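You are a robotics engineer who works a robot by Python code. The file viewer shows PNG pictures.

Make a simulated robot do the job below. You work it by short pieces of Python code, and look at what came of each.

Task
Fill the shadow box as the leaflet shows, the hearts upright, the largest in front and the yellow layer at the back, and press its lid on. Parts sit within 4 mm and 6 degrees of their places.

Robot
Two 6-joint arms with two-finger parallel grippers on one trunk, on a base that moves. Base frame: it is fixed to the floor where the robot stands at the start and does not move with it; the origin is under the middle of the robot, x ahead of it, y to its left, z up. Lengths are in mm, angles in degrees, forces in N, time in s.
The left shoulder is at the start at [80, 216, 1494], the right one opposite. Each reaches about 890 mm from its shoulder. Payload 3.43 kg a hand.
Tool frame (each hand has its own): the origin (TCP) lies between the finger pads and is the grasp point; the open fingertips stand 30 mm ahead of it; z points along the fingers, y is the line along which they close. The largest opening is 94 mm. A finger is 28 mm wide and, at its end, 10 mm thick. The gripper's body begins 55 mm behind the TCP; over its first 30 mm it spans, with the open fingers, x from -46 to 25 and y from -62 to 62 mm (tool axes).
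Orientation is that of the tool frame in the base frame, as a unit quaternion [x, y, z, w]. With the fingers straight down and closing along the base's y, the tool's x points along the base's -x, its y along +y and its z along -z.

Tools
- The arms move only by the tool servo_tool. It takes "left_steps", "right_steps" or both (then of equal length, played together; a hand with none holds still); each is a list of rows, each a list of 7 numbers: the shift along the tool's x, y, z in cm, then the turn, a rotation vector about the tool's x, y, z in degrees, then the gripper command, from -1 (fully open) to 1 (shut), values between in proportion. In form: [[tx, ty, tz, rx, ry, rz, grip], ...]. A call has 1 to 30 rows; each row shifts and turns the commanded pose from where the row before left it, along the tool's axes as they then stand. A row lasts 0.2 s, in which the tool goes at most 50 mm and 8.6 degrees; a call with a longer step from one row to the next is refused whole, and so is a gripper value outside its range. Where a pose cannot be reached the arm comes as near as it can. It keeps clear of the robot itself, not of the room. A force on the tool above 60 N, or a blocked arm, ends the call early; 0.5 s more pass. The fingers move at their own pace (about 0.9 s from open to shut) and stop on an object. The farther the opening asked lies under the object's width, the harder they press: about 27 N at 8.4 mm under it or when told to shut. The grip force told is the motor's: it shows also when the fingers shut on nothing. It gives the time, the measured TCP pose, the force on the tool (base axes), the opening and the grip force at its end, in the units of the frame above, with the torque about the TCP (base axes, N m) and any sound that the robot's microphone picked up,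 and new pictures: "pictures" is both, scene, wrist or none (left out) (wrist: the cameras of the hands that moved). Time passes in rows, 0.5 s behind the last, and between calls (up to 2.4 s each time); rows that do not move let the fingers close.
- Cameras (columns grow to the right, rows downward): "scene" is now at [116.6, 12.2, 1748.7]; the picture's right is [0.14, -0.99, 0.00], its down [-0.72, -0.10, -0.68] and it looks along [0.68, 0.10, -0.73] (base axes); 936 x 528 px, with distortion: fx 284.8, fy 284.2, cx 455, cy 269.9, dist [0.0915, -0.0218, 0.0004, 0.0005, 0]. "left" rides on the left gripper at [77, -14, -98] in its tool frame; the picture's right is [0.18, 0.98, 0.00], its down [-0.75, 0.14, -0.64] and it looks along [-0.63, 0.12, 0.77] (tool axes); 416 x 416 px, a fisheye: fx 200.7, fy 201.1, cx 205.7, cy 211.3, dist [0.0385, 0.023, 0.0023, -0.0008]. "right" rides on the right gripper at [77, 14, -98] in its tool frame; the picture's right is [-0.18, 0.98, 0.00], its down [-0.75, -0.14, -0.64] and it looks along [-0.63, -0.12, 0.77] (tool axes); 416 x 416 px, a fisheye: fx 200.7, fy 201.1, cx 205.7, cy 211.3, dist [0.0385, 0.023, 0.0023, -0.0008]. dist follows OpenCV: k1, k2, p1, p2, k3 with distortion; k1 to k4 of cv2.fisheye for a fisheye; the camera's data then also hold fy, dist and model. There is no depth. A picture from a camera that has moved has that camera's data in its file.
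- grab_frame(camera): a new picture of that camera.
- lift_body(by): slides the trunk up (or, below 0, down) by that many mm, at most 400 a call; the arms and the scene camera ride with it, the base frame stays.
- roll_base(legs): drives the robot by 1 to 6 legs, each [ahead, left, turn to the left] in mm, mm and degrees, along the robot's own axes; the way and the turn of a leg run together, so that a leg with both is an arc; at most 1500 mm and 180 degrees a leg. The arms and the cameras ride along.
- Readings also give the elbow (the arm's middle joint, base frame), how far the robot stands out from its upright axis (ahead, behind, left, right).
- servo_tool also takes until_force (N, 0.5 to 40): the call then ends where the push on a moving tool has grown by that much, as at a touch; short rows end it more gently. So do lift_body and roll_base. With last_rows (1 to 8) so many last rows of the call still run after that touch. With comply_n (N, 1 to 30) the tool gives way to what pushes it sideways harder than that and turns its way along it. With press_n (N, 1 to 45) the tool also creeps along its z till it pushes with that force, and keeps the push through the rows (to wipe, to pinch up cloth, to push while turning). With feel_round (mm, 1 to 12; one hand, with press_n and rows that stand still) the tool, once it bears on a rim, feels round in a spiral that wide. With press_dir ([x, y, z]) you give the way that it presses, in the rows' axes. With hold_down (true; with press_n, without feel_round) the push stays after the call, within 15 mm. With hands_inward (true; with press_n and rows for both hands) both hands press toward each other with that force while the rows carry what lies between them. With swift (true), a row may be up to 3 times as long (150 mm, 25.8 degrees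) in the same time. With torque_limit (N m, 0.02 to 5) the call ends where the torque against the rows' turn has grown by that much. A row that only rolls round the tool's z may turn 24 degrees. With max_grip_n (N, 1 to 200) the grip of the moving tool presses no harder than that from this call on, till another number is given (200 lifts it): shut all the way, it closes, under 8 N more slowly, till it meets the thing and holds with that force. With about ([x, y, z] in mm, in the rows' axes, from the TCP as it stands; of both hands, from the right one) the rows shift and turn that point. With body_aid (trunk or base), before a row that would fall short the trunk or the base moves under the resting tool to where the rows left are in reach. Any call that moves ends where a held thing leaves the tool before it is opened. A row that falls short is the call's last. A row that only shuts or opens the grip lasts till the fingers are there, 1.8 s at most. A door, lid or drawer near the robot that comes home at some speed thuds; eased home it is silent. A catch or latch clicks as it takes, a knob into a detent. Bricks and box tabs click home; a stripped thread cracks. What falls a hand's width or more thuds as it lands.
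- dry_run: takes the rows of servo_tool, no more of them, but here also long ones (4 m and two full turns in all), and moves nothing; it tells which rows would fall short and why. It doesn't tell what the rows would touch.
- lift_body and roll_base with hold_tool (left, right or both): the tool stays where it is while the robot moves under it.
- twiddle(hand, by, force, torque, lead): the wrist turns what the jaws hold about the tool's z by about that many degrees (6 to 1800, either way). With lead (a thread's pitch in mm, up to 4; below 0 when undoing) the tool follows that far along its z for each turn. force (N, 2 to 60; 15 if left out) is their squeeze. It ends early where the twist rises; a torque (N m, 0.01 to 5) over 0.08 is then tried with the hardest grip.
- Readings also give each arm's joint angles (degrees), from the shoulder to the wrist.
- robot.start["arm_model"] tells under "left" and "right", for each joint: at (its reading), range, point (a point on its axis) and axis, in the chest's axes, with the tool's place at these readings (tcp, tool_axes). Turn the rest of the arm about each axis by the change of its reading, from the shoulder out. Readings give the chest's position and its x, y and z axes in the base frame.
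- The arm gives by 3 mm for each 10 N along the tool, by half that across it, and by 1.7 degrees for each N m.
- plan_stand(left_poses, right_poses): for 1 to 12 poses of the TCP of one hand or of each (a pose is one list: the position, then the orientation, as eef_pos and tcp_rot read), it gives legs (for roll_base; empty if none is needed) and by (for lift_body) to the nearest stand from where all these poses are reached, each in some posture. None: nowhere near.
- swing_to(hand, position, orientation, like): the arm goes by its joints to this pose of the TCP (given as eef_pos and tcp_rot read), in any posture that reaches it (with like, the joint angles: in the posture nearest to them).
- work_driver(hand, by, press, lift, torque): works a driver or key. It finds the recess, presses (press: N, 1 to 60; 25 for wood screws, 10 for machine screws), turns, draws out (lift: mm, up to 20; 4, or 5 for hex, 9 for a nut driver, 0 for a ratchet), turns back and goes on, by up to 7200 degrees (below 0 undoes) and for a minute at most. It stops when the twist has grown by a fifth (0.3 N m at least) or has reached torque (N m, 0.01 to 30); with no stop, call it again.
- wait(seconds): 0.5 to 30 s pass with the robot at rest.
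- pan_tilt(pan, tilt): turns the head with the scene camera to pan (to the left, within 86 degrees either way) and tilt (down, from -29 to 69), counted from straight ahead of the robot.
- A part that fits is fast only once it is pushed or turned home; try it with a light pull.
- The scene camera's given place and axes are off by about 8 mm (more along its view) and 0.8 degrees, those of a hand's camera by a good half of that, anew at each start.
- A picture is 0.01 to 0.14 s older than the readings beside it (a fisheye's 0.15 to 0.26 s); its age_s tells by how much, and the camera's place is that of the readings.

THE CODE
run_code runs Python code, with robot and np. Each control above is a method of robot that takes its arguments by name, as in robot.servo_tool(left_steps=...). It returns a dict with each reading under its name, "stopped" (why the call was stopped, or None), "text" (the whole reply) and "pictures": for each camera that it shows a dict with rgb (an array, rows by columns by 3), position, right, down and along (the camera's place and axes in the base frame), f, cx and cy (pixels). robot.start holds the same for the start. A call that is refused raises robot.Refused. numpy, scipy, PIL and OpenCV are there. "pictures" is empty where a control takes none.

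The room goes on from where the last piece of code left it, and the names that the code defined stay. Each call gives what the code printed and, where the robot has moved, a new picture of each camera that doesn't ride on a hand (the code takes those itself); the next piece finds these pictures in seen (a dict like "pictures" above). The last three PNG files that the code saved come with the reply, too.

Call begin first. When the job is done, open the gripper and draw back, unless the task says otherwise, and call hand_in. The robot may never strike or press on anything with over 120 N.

Request:
begin()

```text
The code runs in /workdir/runs/start0.
time: 0.0
left_eef_pos: [592.0, 235.9, 1092.2]
left_tcp_rot: [0.001, 1.0, 0.0, 0.0]
left_force: [0.5, -0.1, 0.4]
left_moment: [0.0, 0.0, -0.02]
left_gripper_width: 94.3
left_gripper_force: 0.1
left_joint angles: [2.4, 29.3, 0.0, 85.9, 0.0, -115.2, -2.4]
left_elbow: [289.0, 225.5, 1195.9]
right_eef_pos: [489.2, -192.5, 999.9]
right_tcp_rot: [0.001, 1.0, 0.0, 0.0]
right_force: [-0.1, -0.1, 0.4]
right_moment: [0.02, 0.01, 0.02]
right_gripper_width: 94.0
right_gripper_force: 0.0
right_joint angles: [-3.3, 9.5, 0.0, 98.4, 0.0, -107.9, 3.3]
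right_elbow: [176.6, -209.8, 1143.6]
trunk travel left (down, up): [-825.0, 15.0]
robot x, y, heading: [-0.2, -3.1, -0.0]
stands out: [639.0, 407.0, 370.0, 381.0]
chest position: [0.9, 0.7, 1494.1]
chest axes: [[1.0, 0.0, -0.0002], [0.0, 1.0, 0.0], [0.0002, 0.0, 1.0]]
head pan, tilt: [8.0, 46.8]
at 0 s; pictures: scene
```

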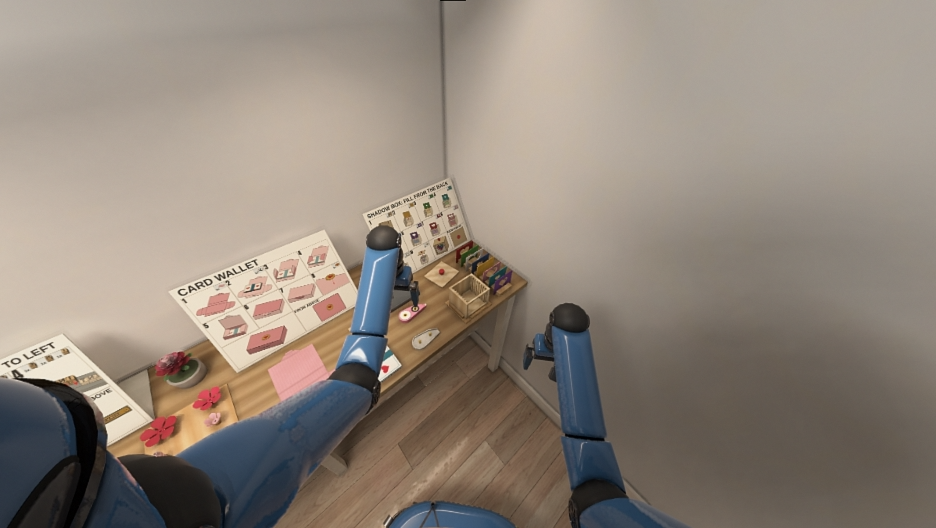

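```python
import json
from PIL import Image
s=robot.start
print(s.keys())
print(s['arm_model'])
for k,v in s['pictures'].items():
    print(k,{a:(b if a!='rgb' else b.shape) for a,b in v.items()})
for c in ['left','right']:
    r=robot.grab_frame(camera=c)
    p=r['pictures'][c]
    print({a:(b if a!='rgb' else b.shape) for a,b in p.items()})
    Image.fromarray(p['rgb']).resize((832,832),Image.LANCZOS).save(c+'.png')
im=Image.fromarray(s['pictures']['scene']['rgb']).crop((340,160,560,360)).resize((1100,1000),Image.LANCZOS); im.save('crop.png')
```

```text
dict_keys(['stopped', 'text', 'time', 'left_eef_pos', 'left_tcp_rot', 'left_force', 'left_moment', 'left_gripper_width', 'left_gripper_force', 'left_joint angles', 'left_elbow', 'right_eef_pos', 'right_tcp_rot', 'right_force', 'right_moment', 'right_gripper_width', 'right_gripper_force', 'right_joint angles', 'right_elbow', 'trunk travel left (down, up)', 'robot x, y, heading', 'stands out', 'chest position', 'chest axes', 'head pan, tilt', 'pictures', 'arm_model'])
{'left': {'at': [2.41, 29.29, 0.0, 85.92, 0.0, -115.17, -2.41], 'range': [[-107.0, 107.0], [-66.0, 124.0], [0.0, 0.0], [2.0, 147.0], [-164.0, 164.0], [-115.0, 115.0], [-172.0, 172.0]], 'point': [[79.6, 215.6, 102.1], [79.6, 215.6, 0.2], [132.8, 217.9, -94.6], [289.1, 224.4, -297.7], [396.7, 229.0, -287.9], [591.9, 237.2, -195.8], [592.0, 237.2, -265.8]], 'axis': [[-0.0002, 0.0, 1.0], [0.0421, -0.9991, 0.0], [0.0, 0.0, 0.0], [0.0421, -0.9991, 0.0], [-0.9038, -0.0381, -0.4262], [0.0421, -0.9991, 0.0], [-0.001, -0.0001, 1.0]], 'slides': [False, False, False, False, False, False, False], 'tcp': [592.1, 237.2, -400.8], 'tool_axes': [[-1.0, 0.0, -0.001], [0.0, 1.0, 0.0001], [0.001, 0.0001, -1.0]]}, 'right': {'at': [-3.33, 9.51, 0.0, 98.38, 0.0, -107.9, 3.33], 'range':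 [[-107.0, 107.0], [-66.0, 124.0], [0.0, 0.0], [2.0, 147.0], [-164.0, 164.0], [-115.0, 115.0], [-172.0, 172.0]], 'point': [[79.6, -215.6, 102.1], [79.6, -215.6, 0.2], [97.6, -214.6, -107.0], [176.0, -210.0, -351.1], [283.9, -203.8, -355.0], [489.0, -191.8, -288.6], [489.0, -191.8, -358.6]], 'axis': [[0.0002, 0.0, -1.0], [0.0581, -0.9983, 0.0], [0.0, 0.0, 0.0], [0.0581, -0.9983, 0.0], [0.9499, 0.0553, 0.3076], [0.0581, -0.9983, 0.0001], [0.0003, -0.0001, -1.0]], 'slides': [False, False, False, False, False, False, False], 'tcp': [489.0, -191.8, -493.6], 'tool_axes': [[-1.0, 0.0, -0.0003], [0.0, 1.0, -0.0001], [0.0003, -0.0001, -1.0]]}}
scene {'position': array([ 116.6,   12.2, 1748.7]), 'right': array([ 0.1393, -0.9903,  0.    ]), 'down': array([-0.7223, -0.1016, -0.6841]), 'along': array([ 0.6774,  0.0953, -0.7294]), 'f': 284.8, 'cx': 455.0, 'cy': 269.9, 'fy': 284.2, 'dist': array([ 0.0915, -0.0218,  0.0004,  0.0005,  0.    ]), 'model': 'radial', 'age_s': 0.033, 'rgb': (528, 936, 3)}
right {'position': array([ 411.9, -177.4, 1098.6]), 'right': array([0.1841, 0.9829, 0.0013]), 'down': array([ 0.753 , -0.1419,  0.6425]), 'along': array([ 0.6317, -0.1173, -0.7663]), 'f': 200.7, 'cx': 205.7, 'cy': 211.3, 'fy': 201.1, 'dist': array([ 0.0385,  0.023 ,  0.0023, -0.0008]), 'model': 'fisheye', 'age_s': 0.189, 'rgb': (416, 416, 3)}
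left {'position': array([ 516.8,  222.4, 1190.5]), 'right': array([-1.855e-01,  9.826e-01,  5.000e-04]), 'down': array([0.754 , 0.142 , 0.6414]), 'along': array([ 0.6302,  0.1194, -0.7672]), 'f': 200.7, 'cx': 205.7, 'cy': 211.3, 'fy': 201.1, 'dist': array([ 0.0385,  0.023 ,  0.0023, -0.0008]), 'model': 'fisheye', 'age_s': 0.23, 'rgb': (416, 416, 3)}
{'position': array([ 516.8,  222.4, 1190.5]), 'right': array([-1.855e-01,  9.826e-01,  5.000e-04]), 'down': array([0.754 , 0.142 , 0.6414]), 'along': array([ 0.6302,  0.1194, -0.7672]), 'f': 200.7, 'cx': 205.7, 'cy': 211.3, 'fy': 201.1, 'dist': array([ 0.0385,  0.023 ,  0.0023, -0.0008]), 'model': 'fisheye', 'age_s': 0.23, 'rgb': (416, 416, 3)}
{'position': array([ 411.9, -177.4, 1098.6]), 'right': array([0.1841, 0.9829, 0.0013]), 'down': array([ 0.753 , -0.1419,  0.6425]), 'along': array([ 0.6317, -0.1173, -0.7663]), 'f': 200.7, 'cx': 205.7, 'cy': 211.3, 'fy': 201.1, 'dist': array([ 0.0385,  0.023 ,  0.0023, -0.0008]), 'model': 'fisheye', 'age_s': 0.189, 'rgb': (416, 416, 3)}
at 0 s; pictures: left.png, right.png, crop.png
```

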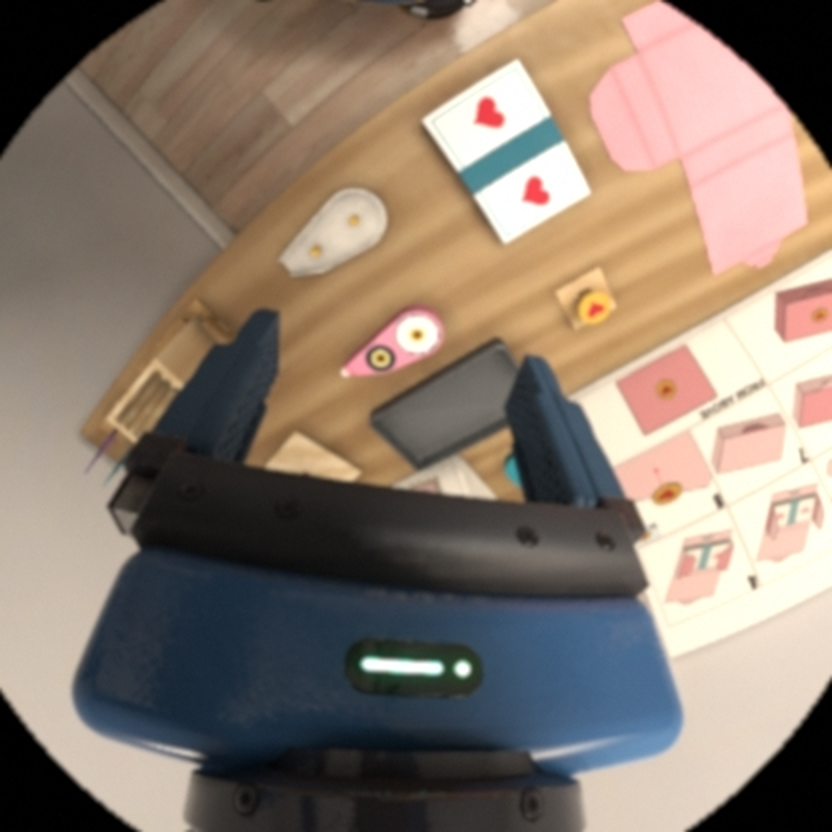

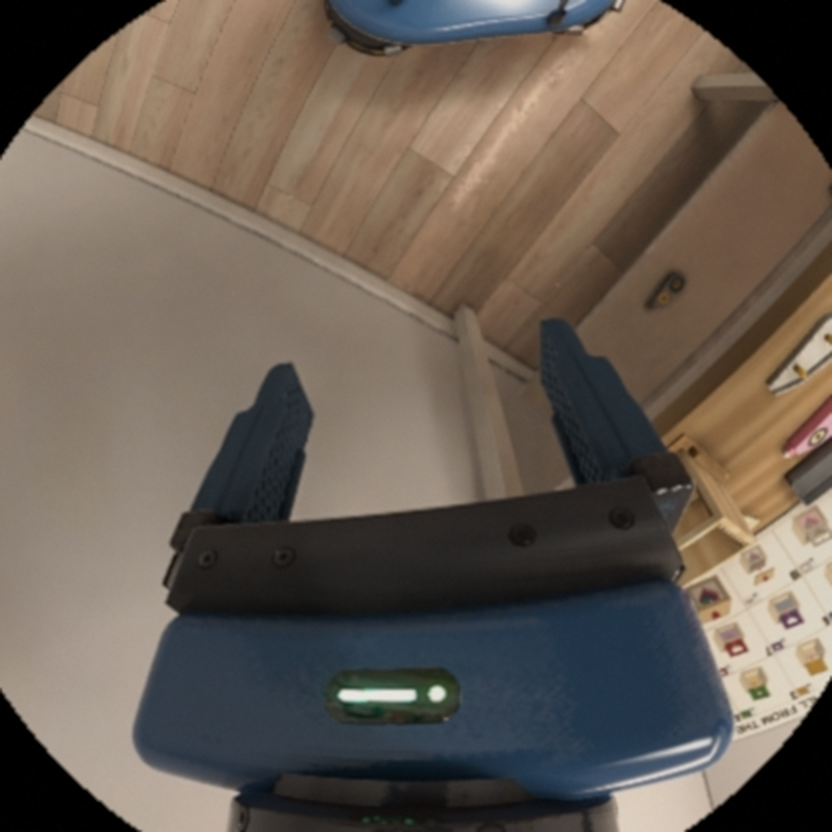

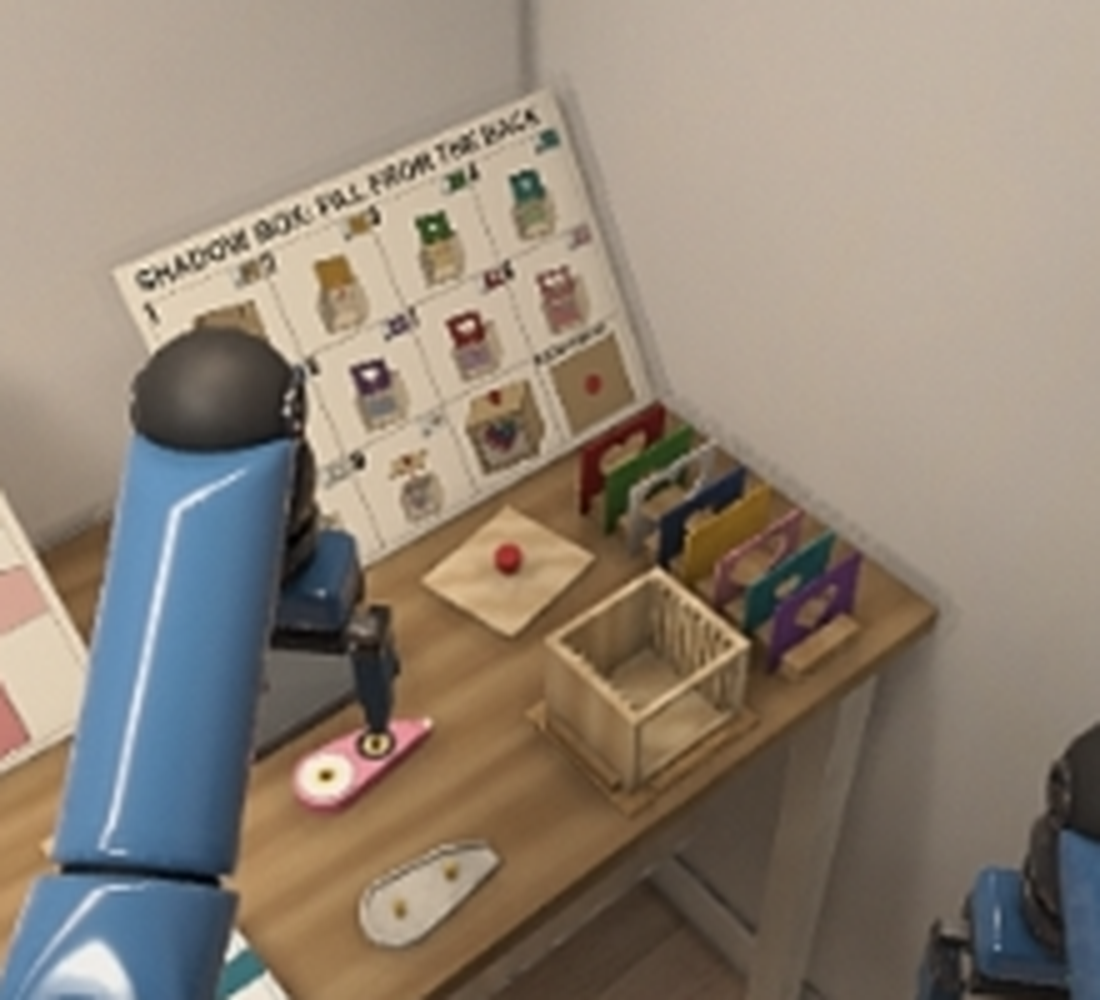

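```python
import cv2
from scipy.spatial.transform import Rotation as Rot
np.set_printoptions(precision=2,suppress=True,linewidth=150)
def camR(p): return np.array([p['right'],p['down'],p['along']]).T
def K(p): return np.array([[p['f'],0,p['cx']],[0,p['fy'],p['cy']],[0,0,1.]])
def ray(p,u,v):
    pt=np.array([[[u,v]]],float)
    if p['model']=='fisheye': n=cv2.fisheye.undistortPoints(pt,K(p),np.array(p['dist'],float))[0,0]
    else: n=cv2.undistortPointsIter(pt,K(p),np.array(p['dist'],float),None,None,(3,100,1e-9))[0,0]
    d=camR(p)@np.array([n[0],n[1],1.]); return d/np.linalg.norm(d)
def proj(p,X):
    X=np.atleast_2d(np.array(X,float)); c=(X-p['position'])@camR(p)
    if p['model']=='fisheye':
        r=np.hypot(c[:,0],c[:,1])+1e-12; th=np.arctan2(r,c[:,2]); k=p['dist']
        td=th*(1+k[0]*th**2+k[1]*th**4+k[2]*th**6+k[3]*th**8)
        return np.c_[p['f']*td*c[:,0]/r+p['cx'],p['fy']*td*c[:,1]/r+p['cy']]
    return cv2.projectPoints(c,np.zeros(3),np.zeros(3),K(p),np.array(p['dist'],float))[0][:,0]
def onz(p,u,v,z):
    d=ray(p,u,v); return p['position']+d*(z-p['position'][2])/d[2]
def tri(obs):
    A=np.zeros((3,3));b=np.zeros(3)
    for p,u,v in obs:
        d=ray(p,u,v);M=np.eye(3)-np.outer(d,d);A+=M;b+=M@p['position']
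    X=np.linalg.solve(A,b)
    return X,[np.round(proj(p,X)[0]-[u,v],1) for p,u,v in obs]
S0=s['pictures']['scene'];L0=s['pictures']['left'];R0=s['pictures']['right']
print(tri([(S0,405.4,315),(L0,208.3,167)]))
print(tri([(S0,340+400/5,160+908/5),(L0,177,110)]))
print(tri([(S0,340+450/5,160+873/5),(L0,158,125.5)]))
```

```text
(array([637.28, 251.31, 945.28]), [array([ 0.7, -0.8]), array([ 1.8, -1.8])])
(array([582.73, 194.06, 878.59]), [array([ 0.9, -0.7]), array([ 2. , -1.5])])
(array([611.12, 166.68, 881.48]), [array([ 0.5, -0.6]), array([ 1.1, -1.3])])
at 0 s; pictures: none, as the robot has not moved
```

```python
for z in (860,900):
    print(z)
    for n,(u,v) in dict(corner=(528,282),back=(472,240),edge=(428,357),edge2=(383,391),boxfl=(467,322),boxfr=(492,303),boxbl=(446,303),lid=(441.6,274)).items():
        print(n,onz(S0,u,v,z))
print('floor', [onz(S0,u,v,0) for u,v in [(500,370),(557,425),(650,505),(470,338),(492,372)]])
print('floorR',[onz(R0,u/2,v/2,0) for u,v in [(30,135),(250,230),(455,335)]])
r=robot.pan_tilt(pan=-40,tilt=55)
Image.fromarray(r['pictures']['scene']['rgb']).save('a.png')
r=robot.pan_tilt(pan=60,tilt=55)
Image.fromarray(r['pictures']['scene']['rgb']).save('b.png')
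r=robot.pan_tilt(pan=10,tilt=55)
```

```text
860
corner [ 916.25 -176.73  860.  ]
back [1145.98   75.65  860.  ]
edge [538.59 161.59 860.  ]
edge2 [415.46 273.42 860.  ]
boxfl [690.04  48.78 860.  ]
boxfr [788.57 -36.98 860.  ]
boxbl [763.66 138.25 860.  ]
lid [910.53 181.01 860.  ]
900
corner [ 880.25 -168.22  900.  ]
back [1099.65   72.8   900.  ]
edge [519.59 154.87 900.  ]
edge2 [402.   261.66 900.  ]
boxfl [664.23  47.14 900.  ]
boxfr [758.32 -34.76 900.  ]
boxbl [734.53 132.58 900.  ]
lid [874.79 173.41 900.  ]
floor [array([ 926.75, -158.42,    0.  ]), array([ 668.95, -470.85,    0.  ]), array([ 407.  , -843.99,    0.  ]), array([1121.07,   49.93,    0.  ]), array([ 906.65, -109.54,    0.  ])]
floorR [array([   20.59, -1249.58,     0.  ]), array([ 551.41, -657.15,    0.  ]), array([ 998.5 , -149.82,    0.  ])]
at 5 s; pictures: scene, a.png, b.png
```

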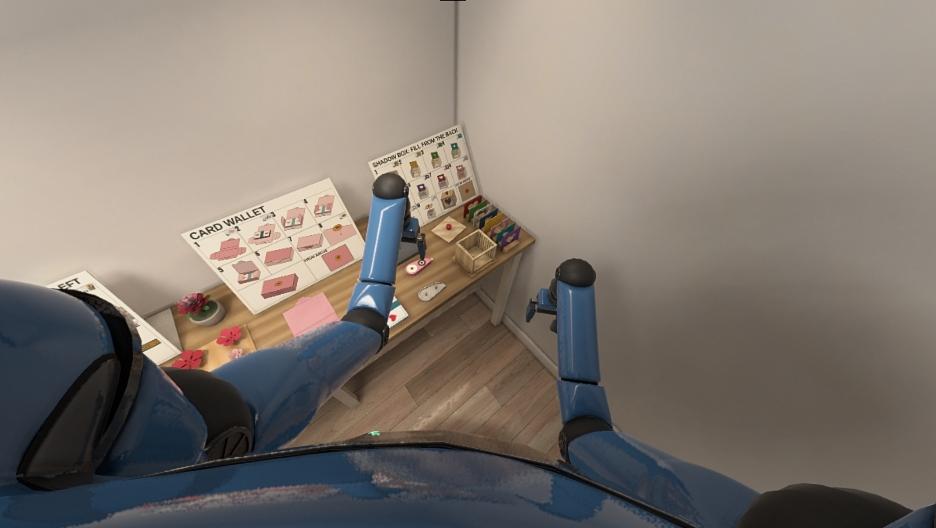

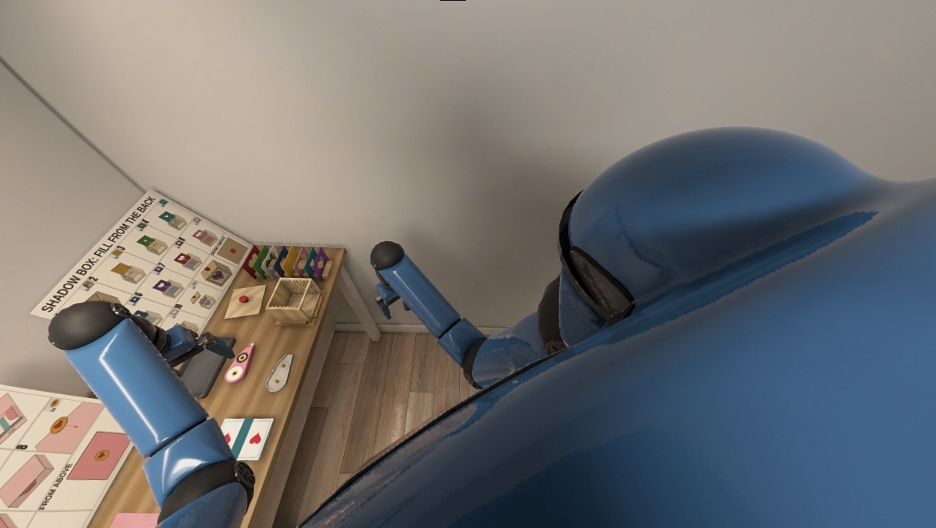

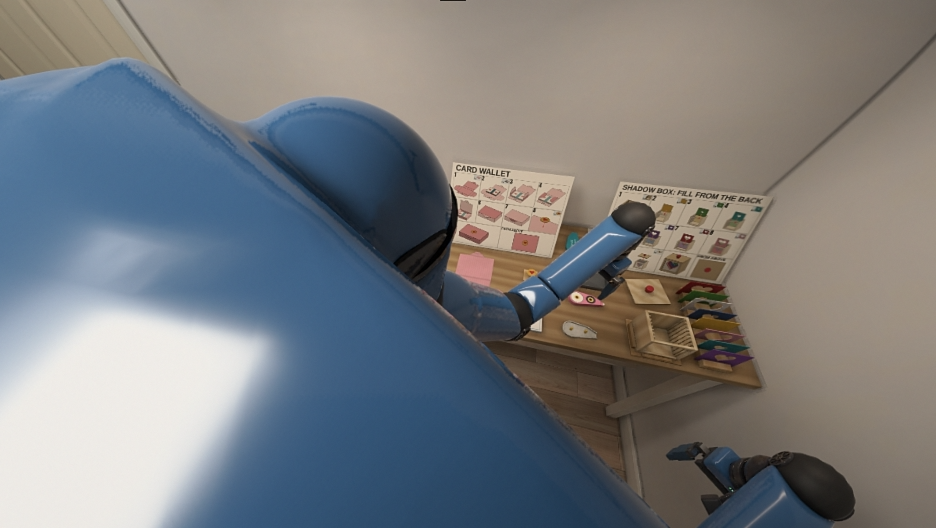

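```python
last=r
def pose(h,r=None):
    r=r or last
    return np.array(r[h+'_eef_pos'],float),Rot.from_quat(r[h+'_tcp_rot'])
GR={'left':-1.,'right':-1.}
def mkrows(p0,R0,p1,R1,g,step=30,astep=7):
    p1=np.array(p1,float)
    rv=(R0.inv()*R1).as_rotvec(degrees=True)
    n=int(max(1,np.ceil(np.linalg.norm(p1-p0)/step),np.ceil(np.linalg.norm(rv)/astep)))
    rows=[];R=R0
    for i in range(n):
        d=R.inv().apply((p1-p0)/n)/10
        rows.append([*map(float,d),*map(float,rv/n),float(g)])
        R=R*Rot.from_rotvec(rv/n,degrees=True)
    return rows
def brief(r,h):
    print('t',r['time'],'stop',r['stopped'],'pos',r[h+'_eef_pos'],'q',r[h+'_tcp_rot'],'F',r[h+'_force'],'w',r[h+'_gripper_width'],r[h+'_gripper_force'],'j',r[h+'_joint angles'])
p,R=pose('right')
rows=mkrows(p,R,[500,-216,1120],Rot.from_euler('y',-25,degrees=True)*R,-1)
print(robot.dry_run(right_steps=rows)['text'])
p2,R2=pose('left')
rows2=mkrows(p2,R2,[500,260,1120],Rot.from_euler('y',-25,degrees=True)*R2,-1)
print(robot.dry_run(left_steps=rows2)['text'])
```

```text
every row is in reach
every row is in reach
at 5 s; pictures: scene
```

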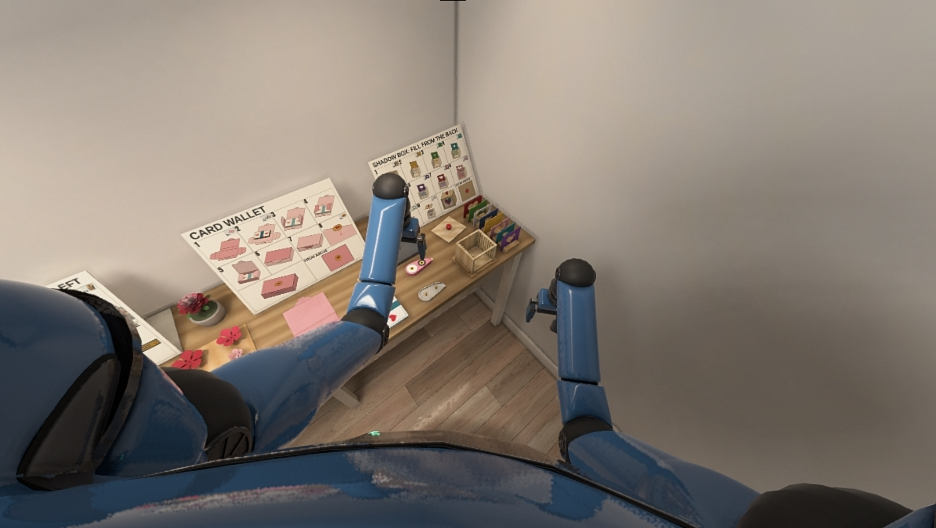

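```python
r=robot.servo_tool(right_steps=rows,pictures='none');brief(r,'right')
r=robot.servo_tool(left_steps=rows2,pictures='none');brief(r,'left')
r=robot.roll_base(legs=[[0,0,48]]);print(r['text'])
r=robot.pan_tilt(pan=-30,tilt=48);last=r
S1=r['pictures']['scene']
```

```text
t 6.9 stop None pos [499.4, -215.9, 1120.5] q [0.0, 0.977, 0.001, 0.215] F [0.3, -0.2, -0.2] w 94.0 0.2 j [-0.1, 4.1, 0.0, 124.9, 0.0, -104.2, 0.0]
t 8.2 stop None pos [500.5, 262.6, 1118.6] q [0.001, 0.976, 0.003, 0.216] F [0.3, 0.1, 0.2] w 94.3 0.0 j [7.8, 4.7, 0.0, 124.1, 3.2, -103.9, -6.5]
time: 10.6
left_eef_pos: [138.6, 549.2, 1120.4]
left_tcp_rot: [-0.397, 0.892, 0.088, 0.196]
left_force: [0.9, 0.3, 0.0]
left_moment: [0.0, -0.02, 0.01]
left_gripper_width: 94.3
left_gripper_force: 0.0
left_joint angles: [7.8, 4.8, 0.0, 124.1, 3.2, -104.1, -6.5]
left_elbow: [-69.8, 260.6, 1135.7]
right_eef_pos: [493.3, 229.0, 1119.5]
right_tcp_rot: [-0.4, 0.891, 0.086, 0.195]
right_force: [0.4, 0.3, 0.8]
right_moment: [0.0, 0.02, -0.01]
right_gripper_width: 94.0
right_gripper_force: 0.2
right_joint angles: [-0.1, 4.2, 0.0, 124.8, -0.1, -104.3, 0.1]
right_elbow: [253.4, -35.6, 1134.3]
trunk travel left (down, up): [-825.0, 15.0]
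robot x, y, heading: [-1.2, -0.5, 48.2]
stands out: [526.0, 362.0, 332.0, 355.0]
chest position: [-0.6, 1.1, 1494.0]
chest axes: [[0.6676, 0.7445, -0.0001], [-0.7445, 0.6676, -0.0008], [-0.0005, 0.0006, 1.0]]
head pan, tilt: [10.1, 55.0]
at 12 s; pictures: scene
```

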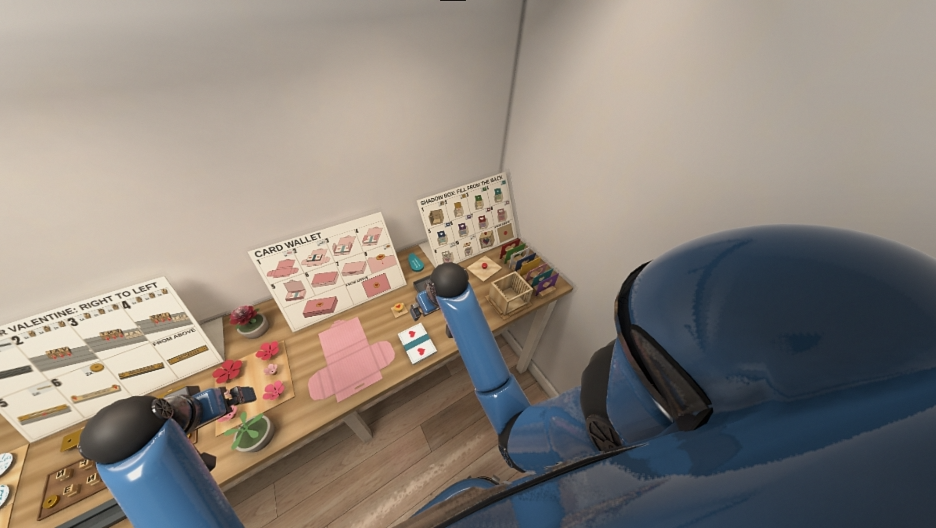

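```python
r=robot.roll_base(legs=[[0,-330,0]]);print(r['text'])
r=robot.pan_tilt(pan=-15,tilt=48);last=r
S2=r['pictures']['scene']
R2_=robot.grab_frame(camera='right')['pictures']['right']
def save(p,name,box=None,sc=2):
    im=Image.fromarray(p['rgb'])
    if box: im=im.crop(box)
    im.resize((int(im.width*sc),int(im.height*sc)),Image.LANCZOS).save(name)
save(R2_,'a.png')
save(S2,'b.png',(380,150,620,380),4)
```

```text
time: 14.4
left_eef_pos: [391.5, 322.5, 1120.8]
left_tcp_rot: [-0.395, 0.893, 0.092, 0.195]
left_force: [0.3, -0.6, 0.0]
left_moment: [0.04, 0.0, 0.0]
left_gripper_width: 94.3
left_gripper_force: 0.1
left_joint angles: [7.7, 4.8, 0.0, 124.1, 3.1, -104.1, -6.4]
left_elbow: [180.9, 36.9, 1134.4]
right_eef_pos: [745.7, 1.5, 1119.4]
right_tcp_rot: [-0.396, 0.893, 0.09, 0.195]
right_force: [0.6, -0.6, 0.3]
right_moment: [0.02, 0.02, 0.01]
right_gripper_width: 94.0
right_gripper_force: 0.1
right_joint angles: [-0.1, 4.1, 0.0, 124.9, 0.1, -104.2, 0.0]
right_elbow: [503.2, -261.7, 1136.1]
trunk travel left (down, up): [-825.0, 15.0]
robot x, y, heading: [247.0, -223.7, 47.9]
stands out: [527.0, 362.0, 339.0, 354.0]
chest position: [250.6, -224.2, 1494.2]
chest axes: [[0.6714, 0.7411, -0.0002], [-0.7411, 0.6714, 0.0035], [0.0027, -0.0022, 1.0]]
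head pan, tilt: [-30.1, 48.0]
at 16 s; pictures: scene, a.png, b.png
```

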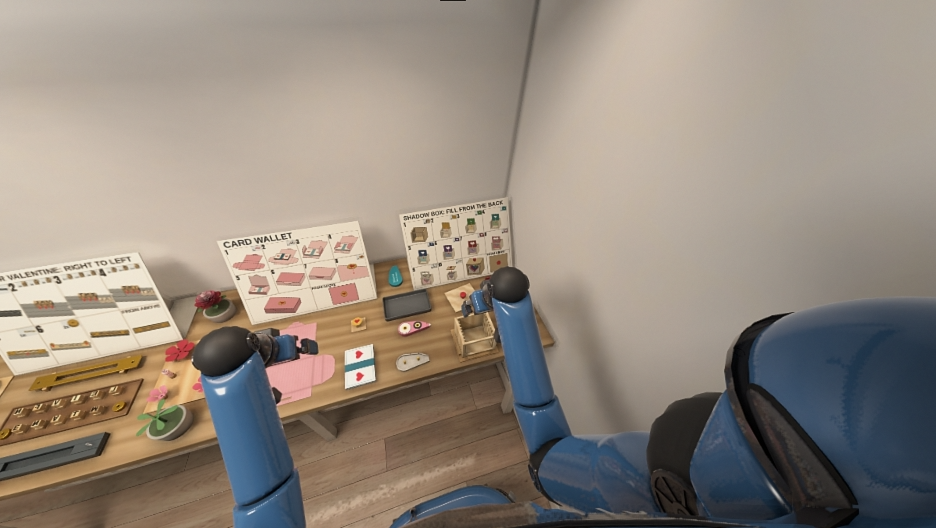

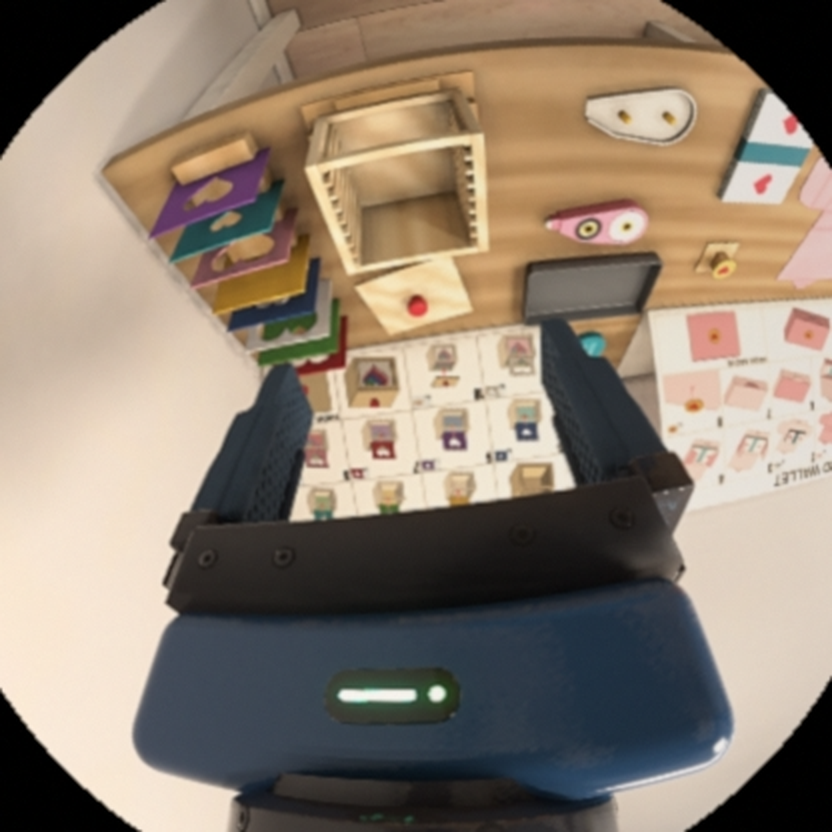

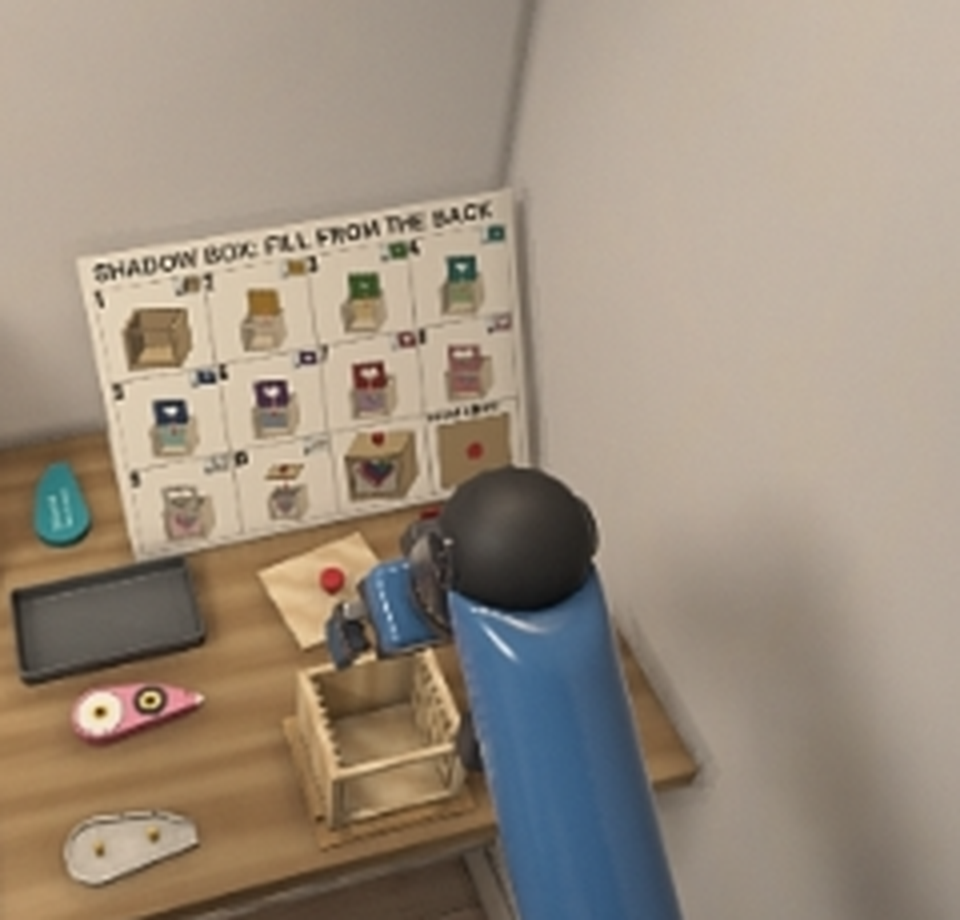

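```python
HD=48.1
RD=Rot.from_euler('z',HD,degrees=True)
def cD(p):
    q=dict(p)
    for k in ('position','right','down','along'): q[k]=RD.inv().apply(np.array(p[k],float))
    return q
def pose(h,r=None):
    r=r or last
    return RD.inv().apply(np.array(r[h+'_eef_pos'],float)),RD.inv()*Rot.from_quat(r[h+'_tcp_rot'])
s0,s1,s2,r2,l0=map(cD,(S0,S1,S2,R2_,L0))
print('cam',r2['position'],s2['position'],pose('right')[0])
def c2(x,y): return (380+(x+.5)/4-.5,150+(y+.5)/4-.5)
def c0(x,y): return (340+(x+.5)/5-.5,160+(y+.5)/5-.5)
def h2(x,y): return ((x+.5)/2-.5,(y+.5)/2-.5)
for n,o in dict(
 wheel=[(s0,*c0(327,775)),(s2,*c2(100,712)),(r2,*h2(627,226)),(l0,*h2(417,334))],
 corner=[(s0,*c0(937,608)),(s2,*c2(697,771)),(r2,*h2(102,174))],
 knob=[(s0,*c0(508,556)),(s2,*c2(331,578)),(r2,*h2(417,307))],
 lidL=[(s0,*c0(422,580)),(s2,*c2(258,573)),(r2,*h2(472,311))],
 boxBL=[(s0,*c0(545,639)),(s2,*c2(297,672)),(r2,*h2(488,250))],
 boxFL=[(s0,*c0(636,724)),(s2,*c2(331,779)),(r2,*h2(483,132))],
 boxFR=[(s0,*c0(750,644)),(r2,*h2(306,166))],
 boxBR=[(s0,*c0(657,567)),(r2,*h2(350,275))],
 purpTL=[(s0,*c0(776,610)),(r2,*h2(270,149))],
 purpTR=[(s0,*c0(861,551)),(r2,*h2(150,238))],
 leafTL=[(s0,*c0(110,268)),(s2,*c2(77,258))],
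 leafTR=[(s0,*c0(553,88)),(s2,*c2(514,188))],
 leafBL=[(s2,*c2(136,559)),(r2,*h2(580,321))],
).items(): print(n,*tri(o))
```

```text
cam [ 386.92 -533.65 1177.  ] [ 112.8  -354.52 1747.  ] [ 497.57 -548.71 1118.9 ]
wheel [ 655.46 -327.61  866.92] [array([2.1, 1.3]), array([2.1, 1.2]), array([2.3, 2.6]), array([5.8, 2. ])]
corner [ 477.48 -793.29  865.98] [array([0.8, 1.1]), array([-0.8,  0.2]), array([-0.4,  3.5])]
knob [ 761.99 -566.52  846.99] [array([-0.5,  1.7]), array([1.3, 0.1]), array([0.4, 2.7])]
lidL [ 794.67 -498.95  837.97] [array([-0.4,  1.5]), array([ 1., -0.]), array([0.2, 2.1])]
boxBL [ 614.31 -490.99  930.96] [array([-0.1,  1.8]), array([1.2, 0.2]), array([0.6, 4.2])]
boxFL [ 509.04 -489.72  939.24] [array([0.5, 1.4]), array([1.3, 0.5]), array([2.5, 5.7])]
boxFR [ 503.05 -598.57  947.26] [array([1.3, 1.3]), array([2.2, 5. ])]
boxBR [ 619.94 -609.91  922.89] [array([0.1, 1.5]), array([-0.8,  3.3])]
purpTL [ 458.18 -579.11 1035.38] [array([4.1, 2.2]), array([13.3, 15.1])]
purpTR [ 327.66 -439.35 1297.93] [array([-0.5,  2.2]), array([715.1, 543. ])]
leafTL [ 974.31 -379.76 1119.79] [array([0.3, 0.5]), array([-0.2, -0.6])]
leafTR [ 978.4  -801.98 1114.15] [array([0. , 0.1]), array([-0. , -0.1])]
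leafBL [ 798.16 -372.08  880.38] [array([-1.3,  3. ]), array([-2.4,  4.2])]
at 16 s; pictures: none, as the robot has not moved
```

```python
DOWN=Rot.from_quat([0,1,0,0])
def ori(pitch=0,yaw=0,roll=0):
    # tool down, spun by yaw about vertical, then tipped forward (pitch) and toward the right (roll) in desk frame
    return Rot.from_euler('x',-roll,degrees=True)*Rot.from_euler('y',-pitch,degrees=True)*Rot.from_euler('z',yaw,degrees=True)*DOWN
def brief(r,h):
    p,R=pose(h,r)
    print('t',r['time'],'stop',r['stopped'],'pos',p,'z',R.apply([0,0,1]).round(3).tolist(),'y',R.apply([0,1,0]).round(3).tolist(),'F',RD.inv().apply(r[h+'_force']).round(1),'w',r[h+'_gripper_width'],r[h+'_gripper_force'],'j',r[h+'_joint angles'])
def go(h,p1,R1=None,g=None,step=30,astep=7,check=True,quiet=False,**kw):
    global last
    p0,R0=pose(h)
    if R1 is None: R1=R0
    if g is not None: GR[h]=g
    rows=mkrows(p0,R0,p1,R1,GR[h],step,astep)
    for i in range(0,len(rows),30):
        rr=rows[i:i+30]
        if check:
            t=robot.dry_run(**{h+'_steps':rr})['text']
            if 'every row is in reach' not in t: print('DRY',t); raise RuntimeError('reach')
        last=robot.servo_tool(**{h+'_steps':rr},pictures='none',**kw)
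        if last['stopped']: break
    if not quiet or last['stopped']: brief(last,h)
    return last
VIEWS=[]
def shot(h='right',wait=0.5):
    global last
    if wait: last=robot.wait(seconds=wait)
    r=robot.grab_frame(camera=h)
    p=cD(r['pictures'][h]); p['tcp'],p['R']=pose(h); p['hand']=h
    VIEWS.append(p); return p
v=shot()
go('right',[780,-580,1110],ori(55))
v=shot()
def saver(p,name,box=None,sc=2):
    im=Image.fromarray(p['rgb'])
    if box: im=im.crop(box)
    im.rotate(180).resize((int(im.width*sc),int(im.height*sc)),Image.LANCZOS).save(name)
saver(v,'a.png',(0,0,416,280),3)
```

```text
t 18.6 stop None pos [ 780.97 -580.06 1109.7 ] z [0.817, 0.003, -0.576] y [-0.001, 1.0, 0.002] F [-0.8  0.4 -0.3] w 94.0 0.1 j [3.2, 30.8, 0.0, 70.8, 4.3, -46.8, -4.8]
at 19 s; pictures: scene, a.png
```

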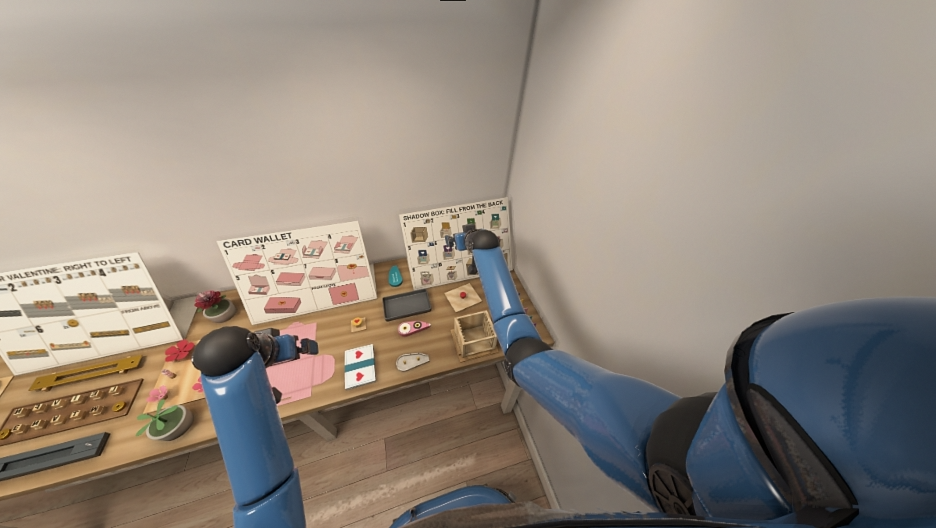

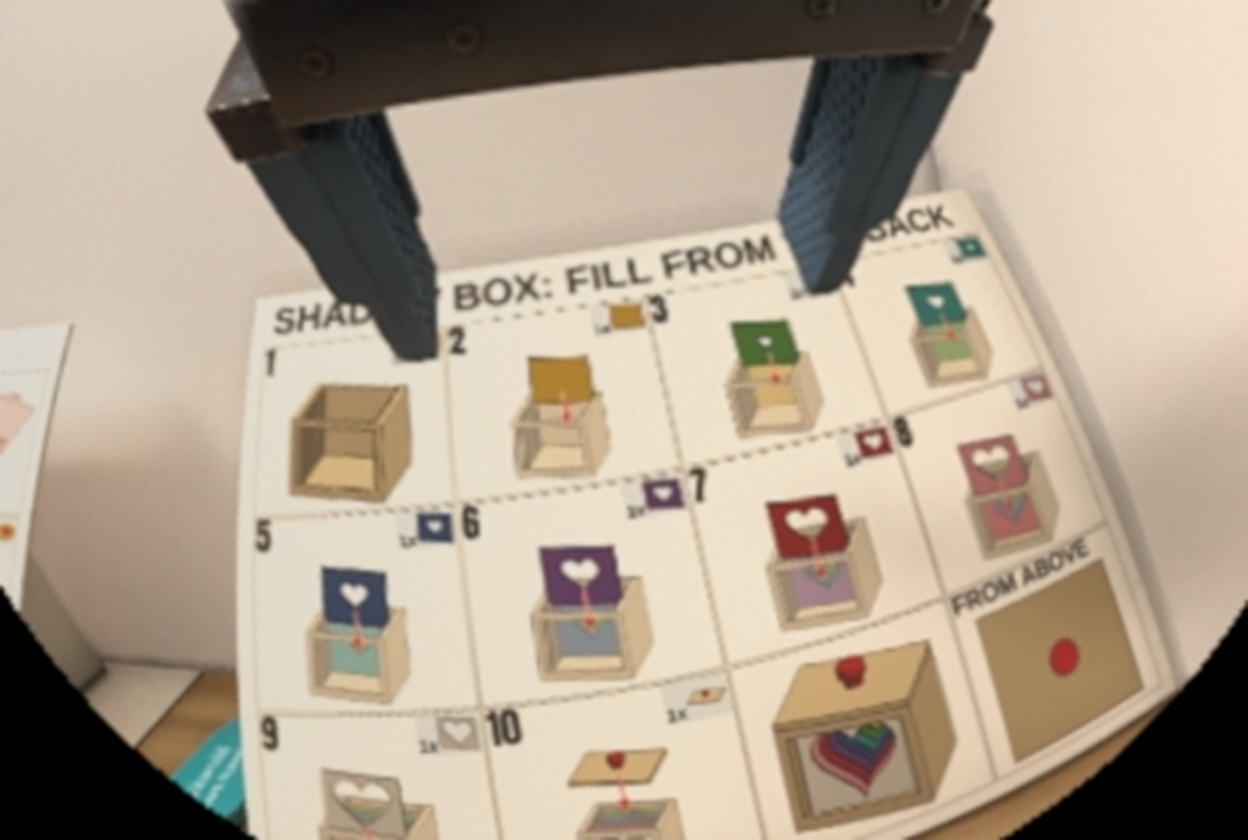

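```python
go('right',[740,-600,1070],ori(30));v=shot();saver(v,'a.png',(0,0,416,280),3)
go('right',[640,-660,1070],ori(20));v=shot();saver(v,'b.png',(0,0,416,280),3)
go('right',[520,-660,1060],ori(25));v=shot();saver(v,'c.png',(0,0,416,280),3)
```

```text
t 20.3 stop None pos [ 737.11 -601.41 1070.6 ] z [0.503, -0.001, -0.864] y [0.001, 1.0, -0.0] F [ 0.7 -0.5  0. ] w 94.0 0.0 j [5.2, 35.3, 0.0, 66.4, 2.8, -71.7, -5.6]
t 22.2 stop None pos [ 643.2  -660.41 1069.  ] z [0.34, -0.003, -0.941] y [0.002, 1.0, -0.003] F [-0.5 -1.  -0.8] w 94.0 0.1 j [12.5, 26.7, 0.0, 83.7, 4.2, -91.0, -12.0]
t 24.2 stop None pos [ 522.05 -658.95 1061.4 ] z [0.417, -0.002, -0.909] y [0.001, 1.0, -0.002] F [ 0.1 -0.1 -0.8] w 94.0 0.0 j [17.1, 5.9, 0.0, 111.1, 7.1, -93.3, -15.5]
at 25 s; pictures: scene, a.png, b.png, c.png
```

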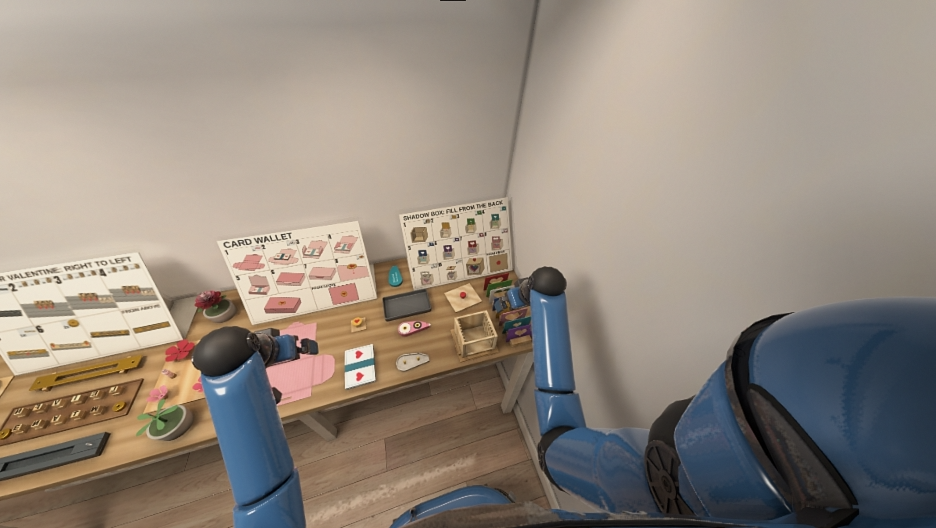

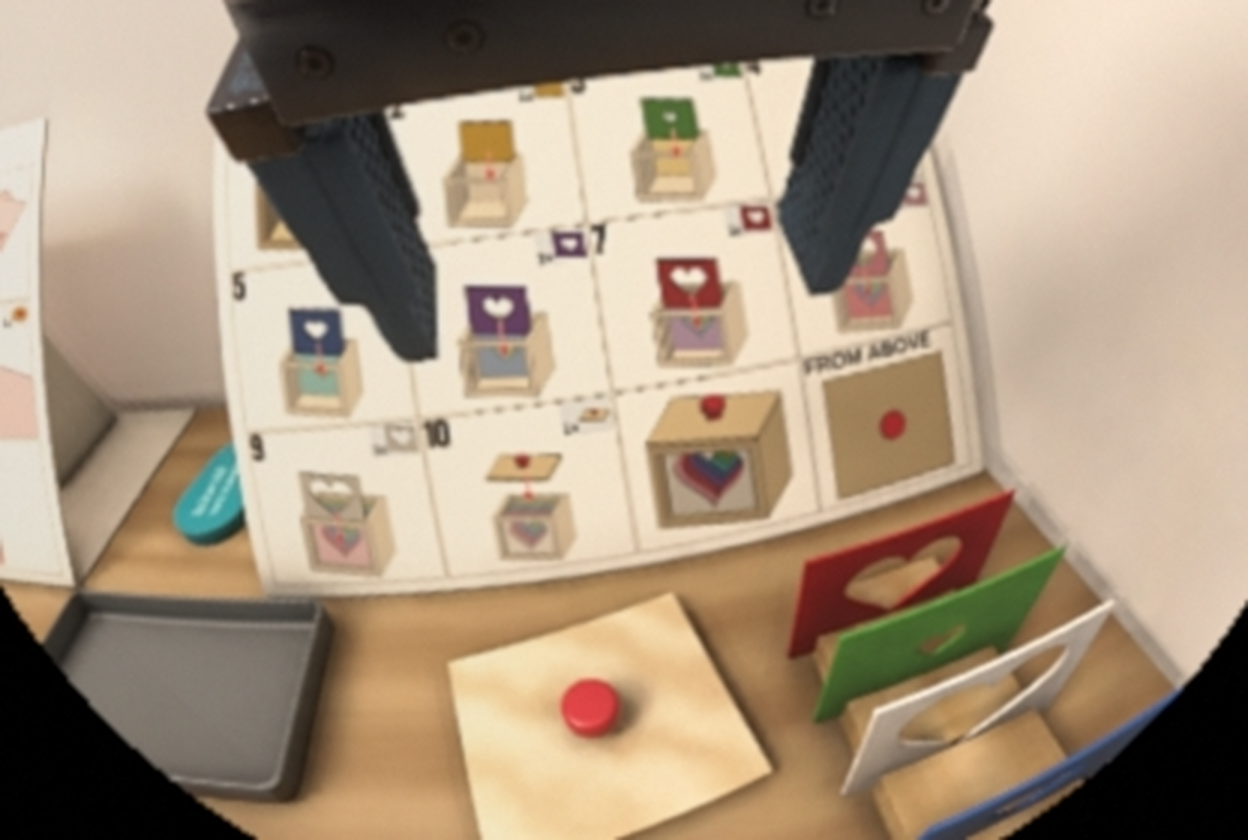

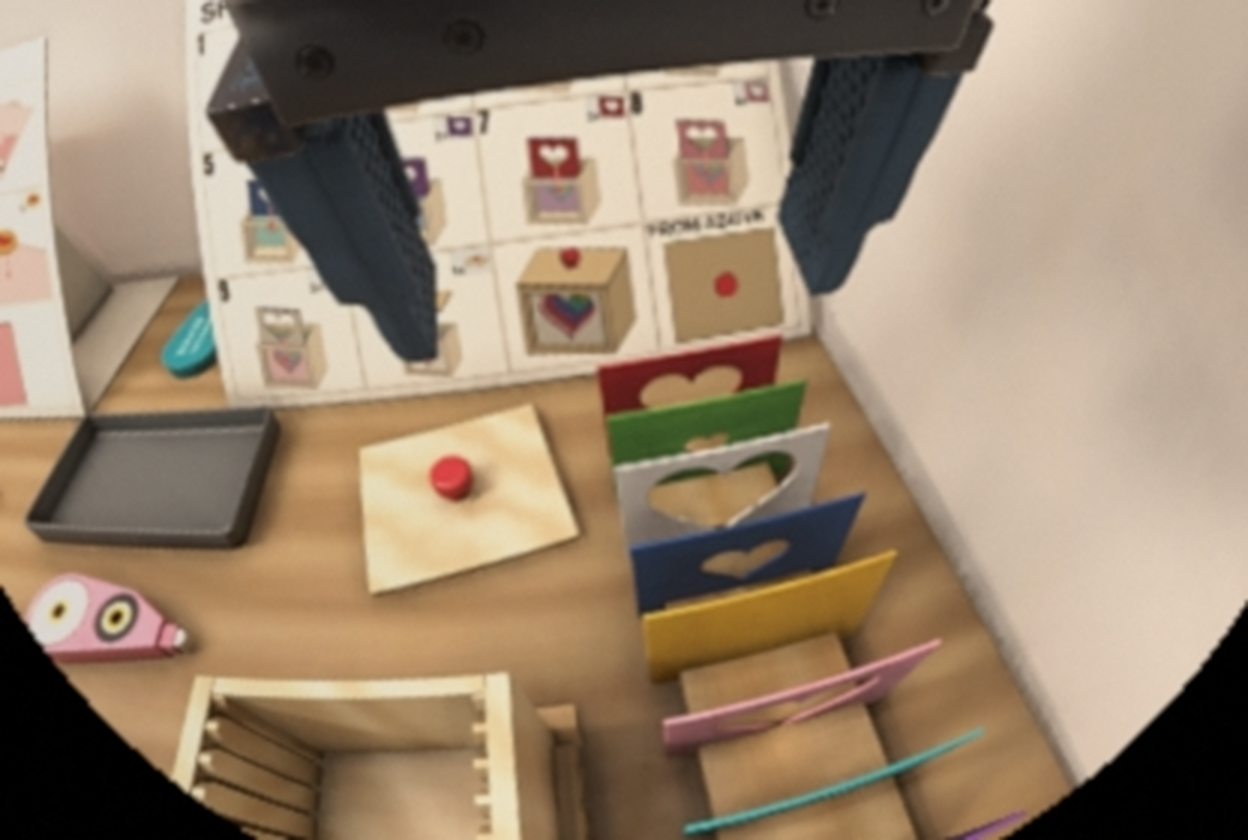

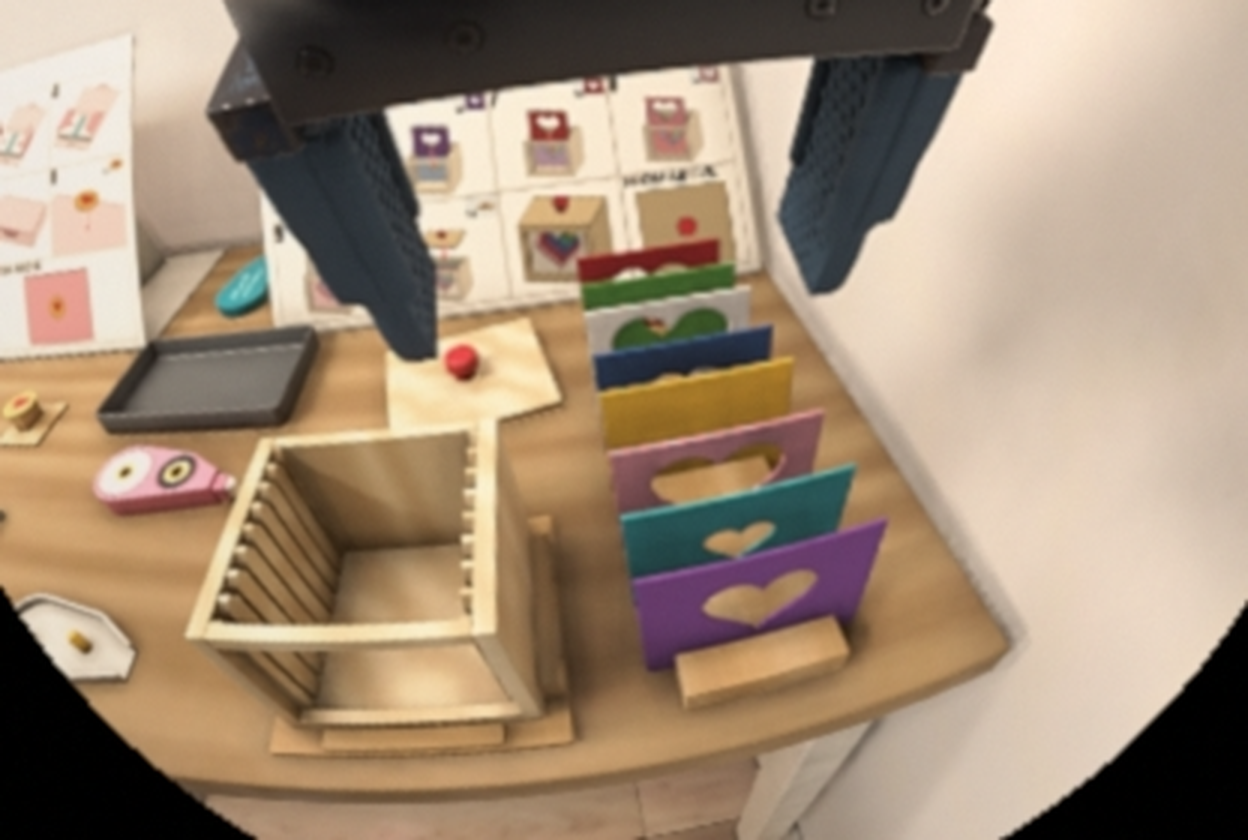

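```python
go('right',[540,-600,1040],ori(10,-45),quiet=True);v=shot()
go('right',[580,-560,1040],ori(0,-90));v=shot();saver(v,'a.png',(0,0,416,280),3)
go('right',[600,-680,1040],ori(0,-90));v=shot();saver(v,'b.png',(0,0,416,280),3)
go('right',[700,-660,1040],ori(5,-90));v=shot();saver(v,'c.png',(0,0,416,280),3)
```

```text
t 29.1 stop None pos [ 579.2  -560.78 1042.  ] z [0.0, 0.004, -1.0] y [1.0, -0.001, 0.0] F [-0.4 -0.4 -0.1] w 94.0 0.1 j [1.2, 25.2, 0.0, 83.2, 0.2, -108.3, 88.6]
t 31.1 stop None pos [ 598.42 -681.78 1037.8 ] z [0.001, -0.002, -1.0] y [1.0, -0.007, 0.001] F [ 0.2  0.6 -0.7] w 94.0 0.0 j [14.1, 31.3, 0.0, 72.6, -0.1, -103.9, 76.0]
t 33.0 stop None pos [ 701.18 -656.75 1041.8 ] z [0.086, 0.005, -0.996] y [0.996, 0.0, 0.086] F [-0.4 -0.1  0.1] w 94.0 0.2 j [10.1, 48.6, 0.0, 41.6, 1.2, -85.4, 79.6]
at 33 s; pictures: scene, a.png, b.png, c.png
```

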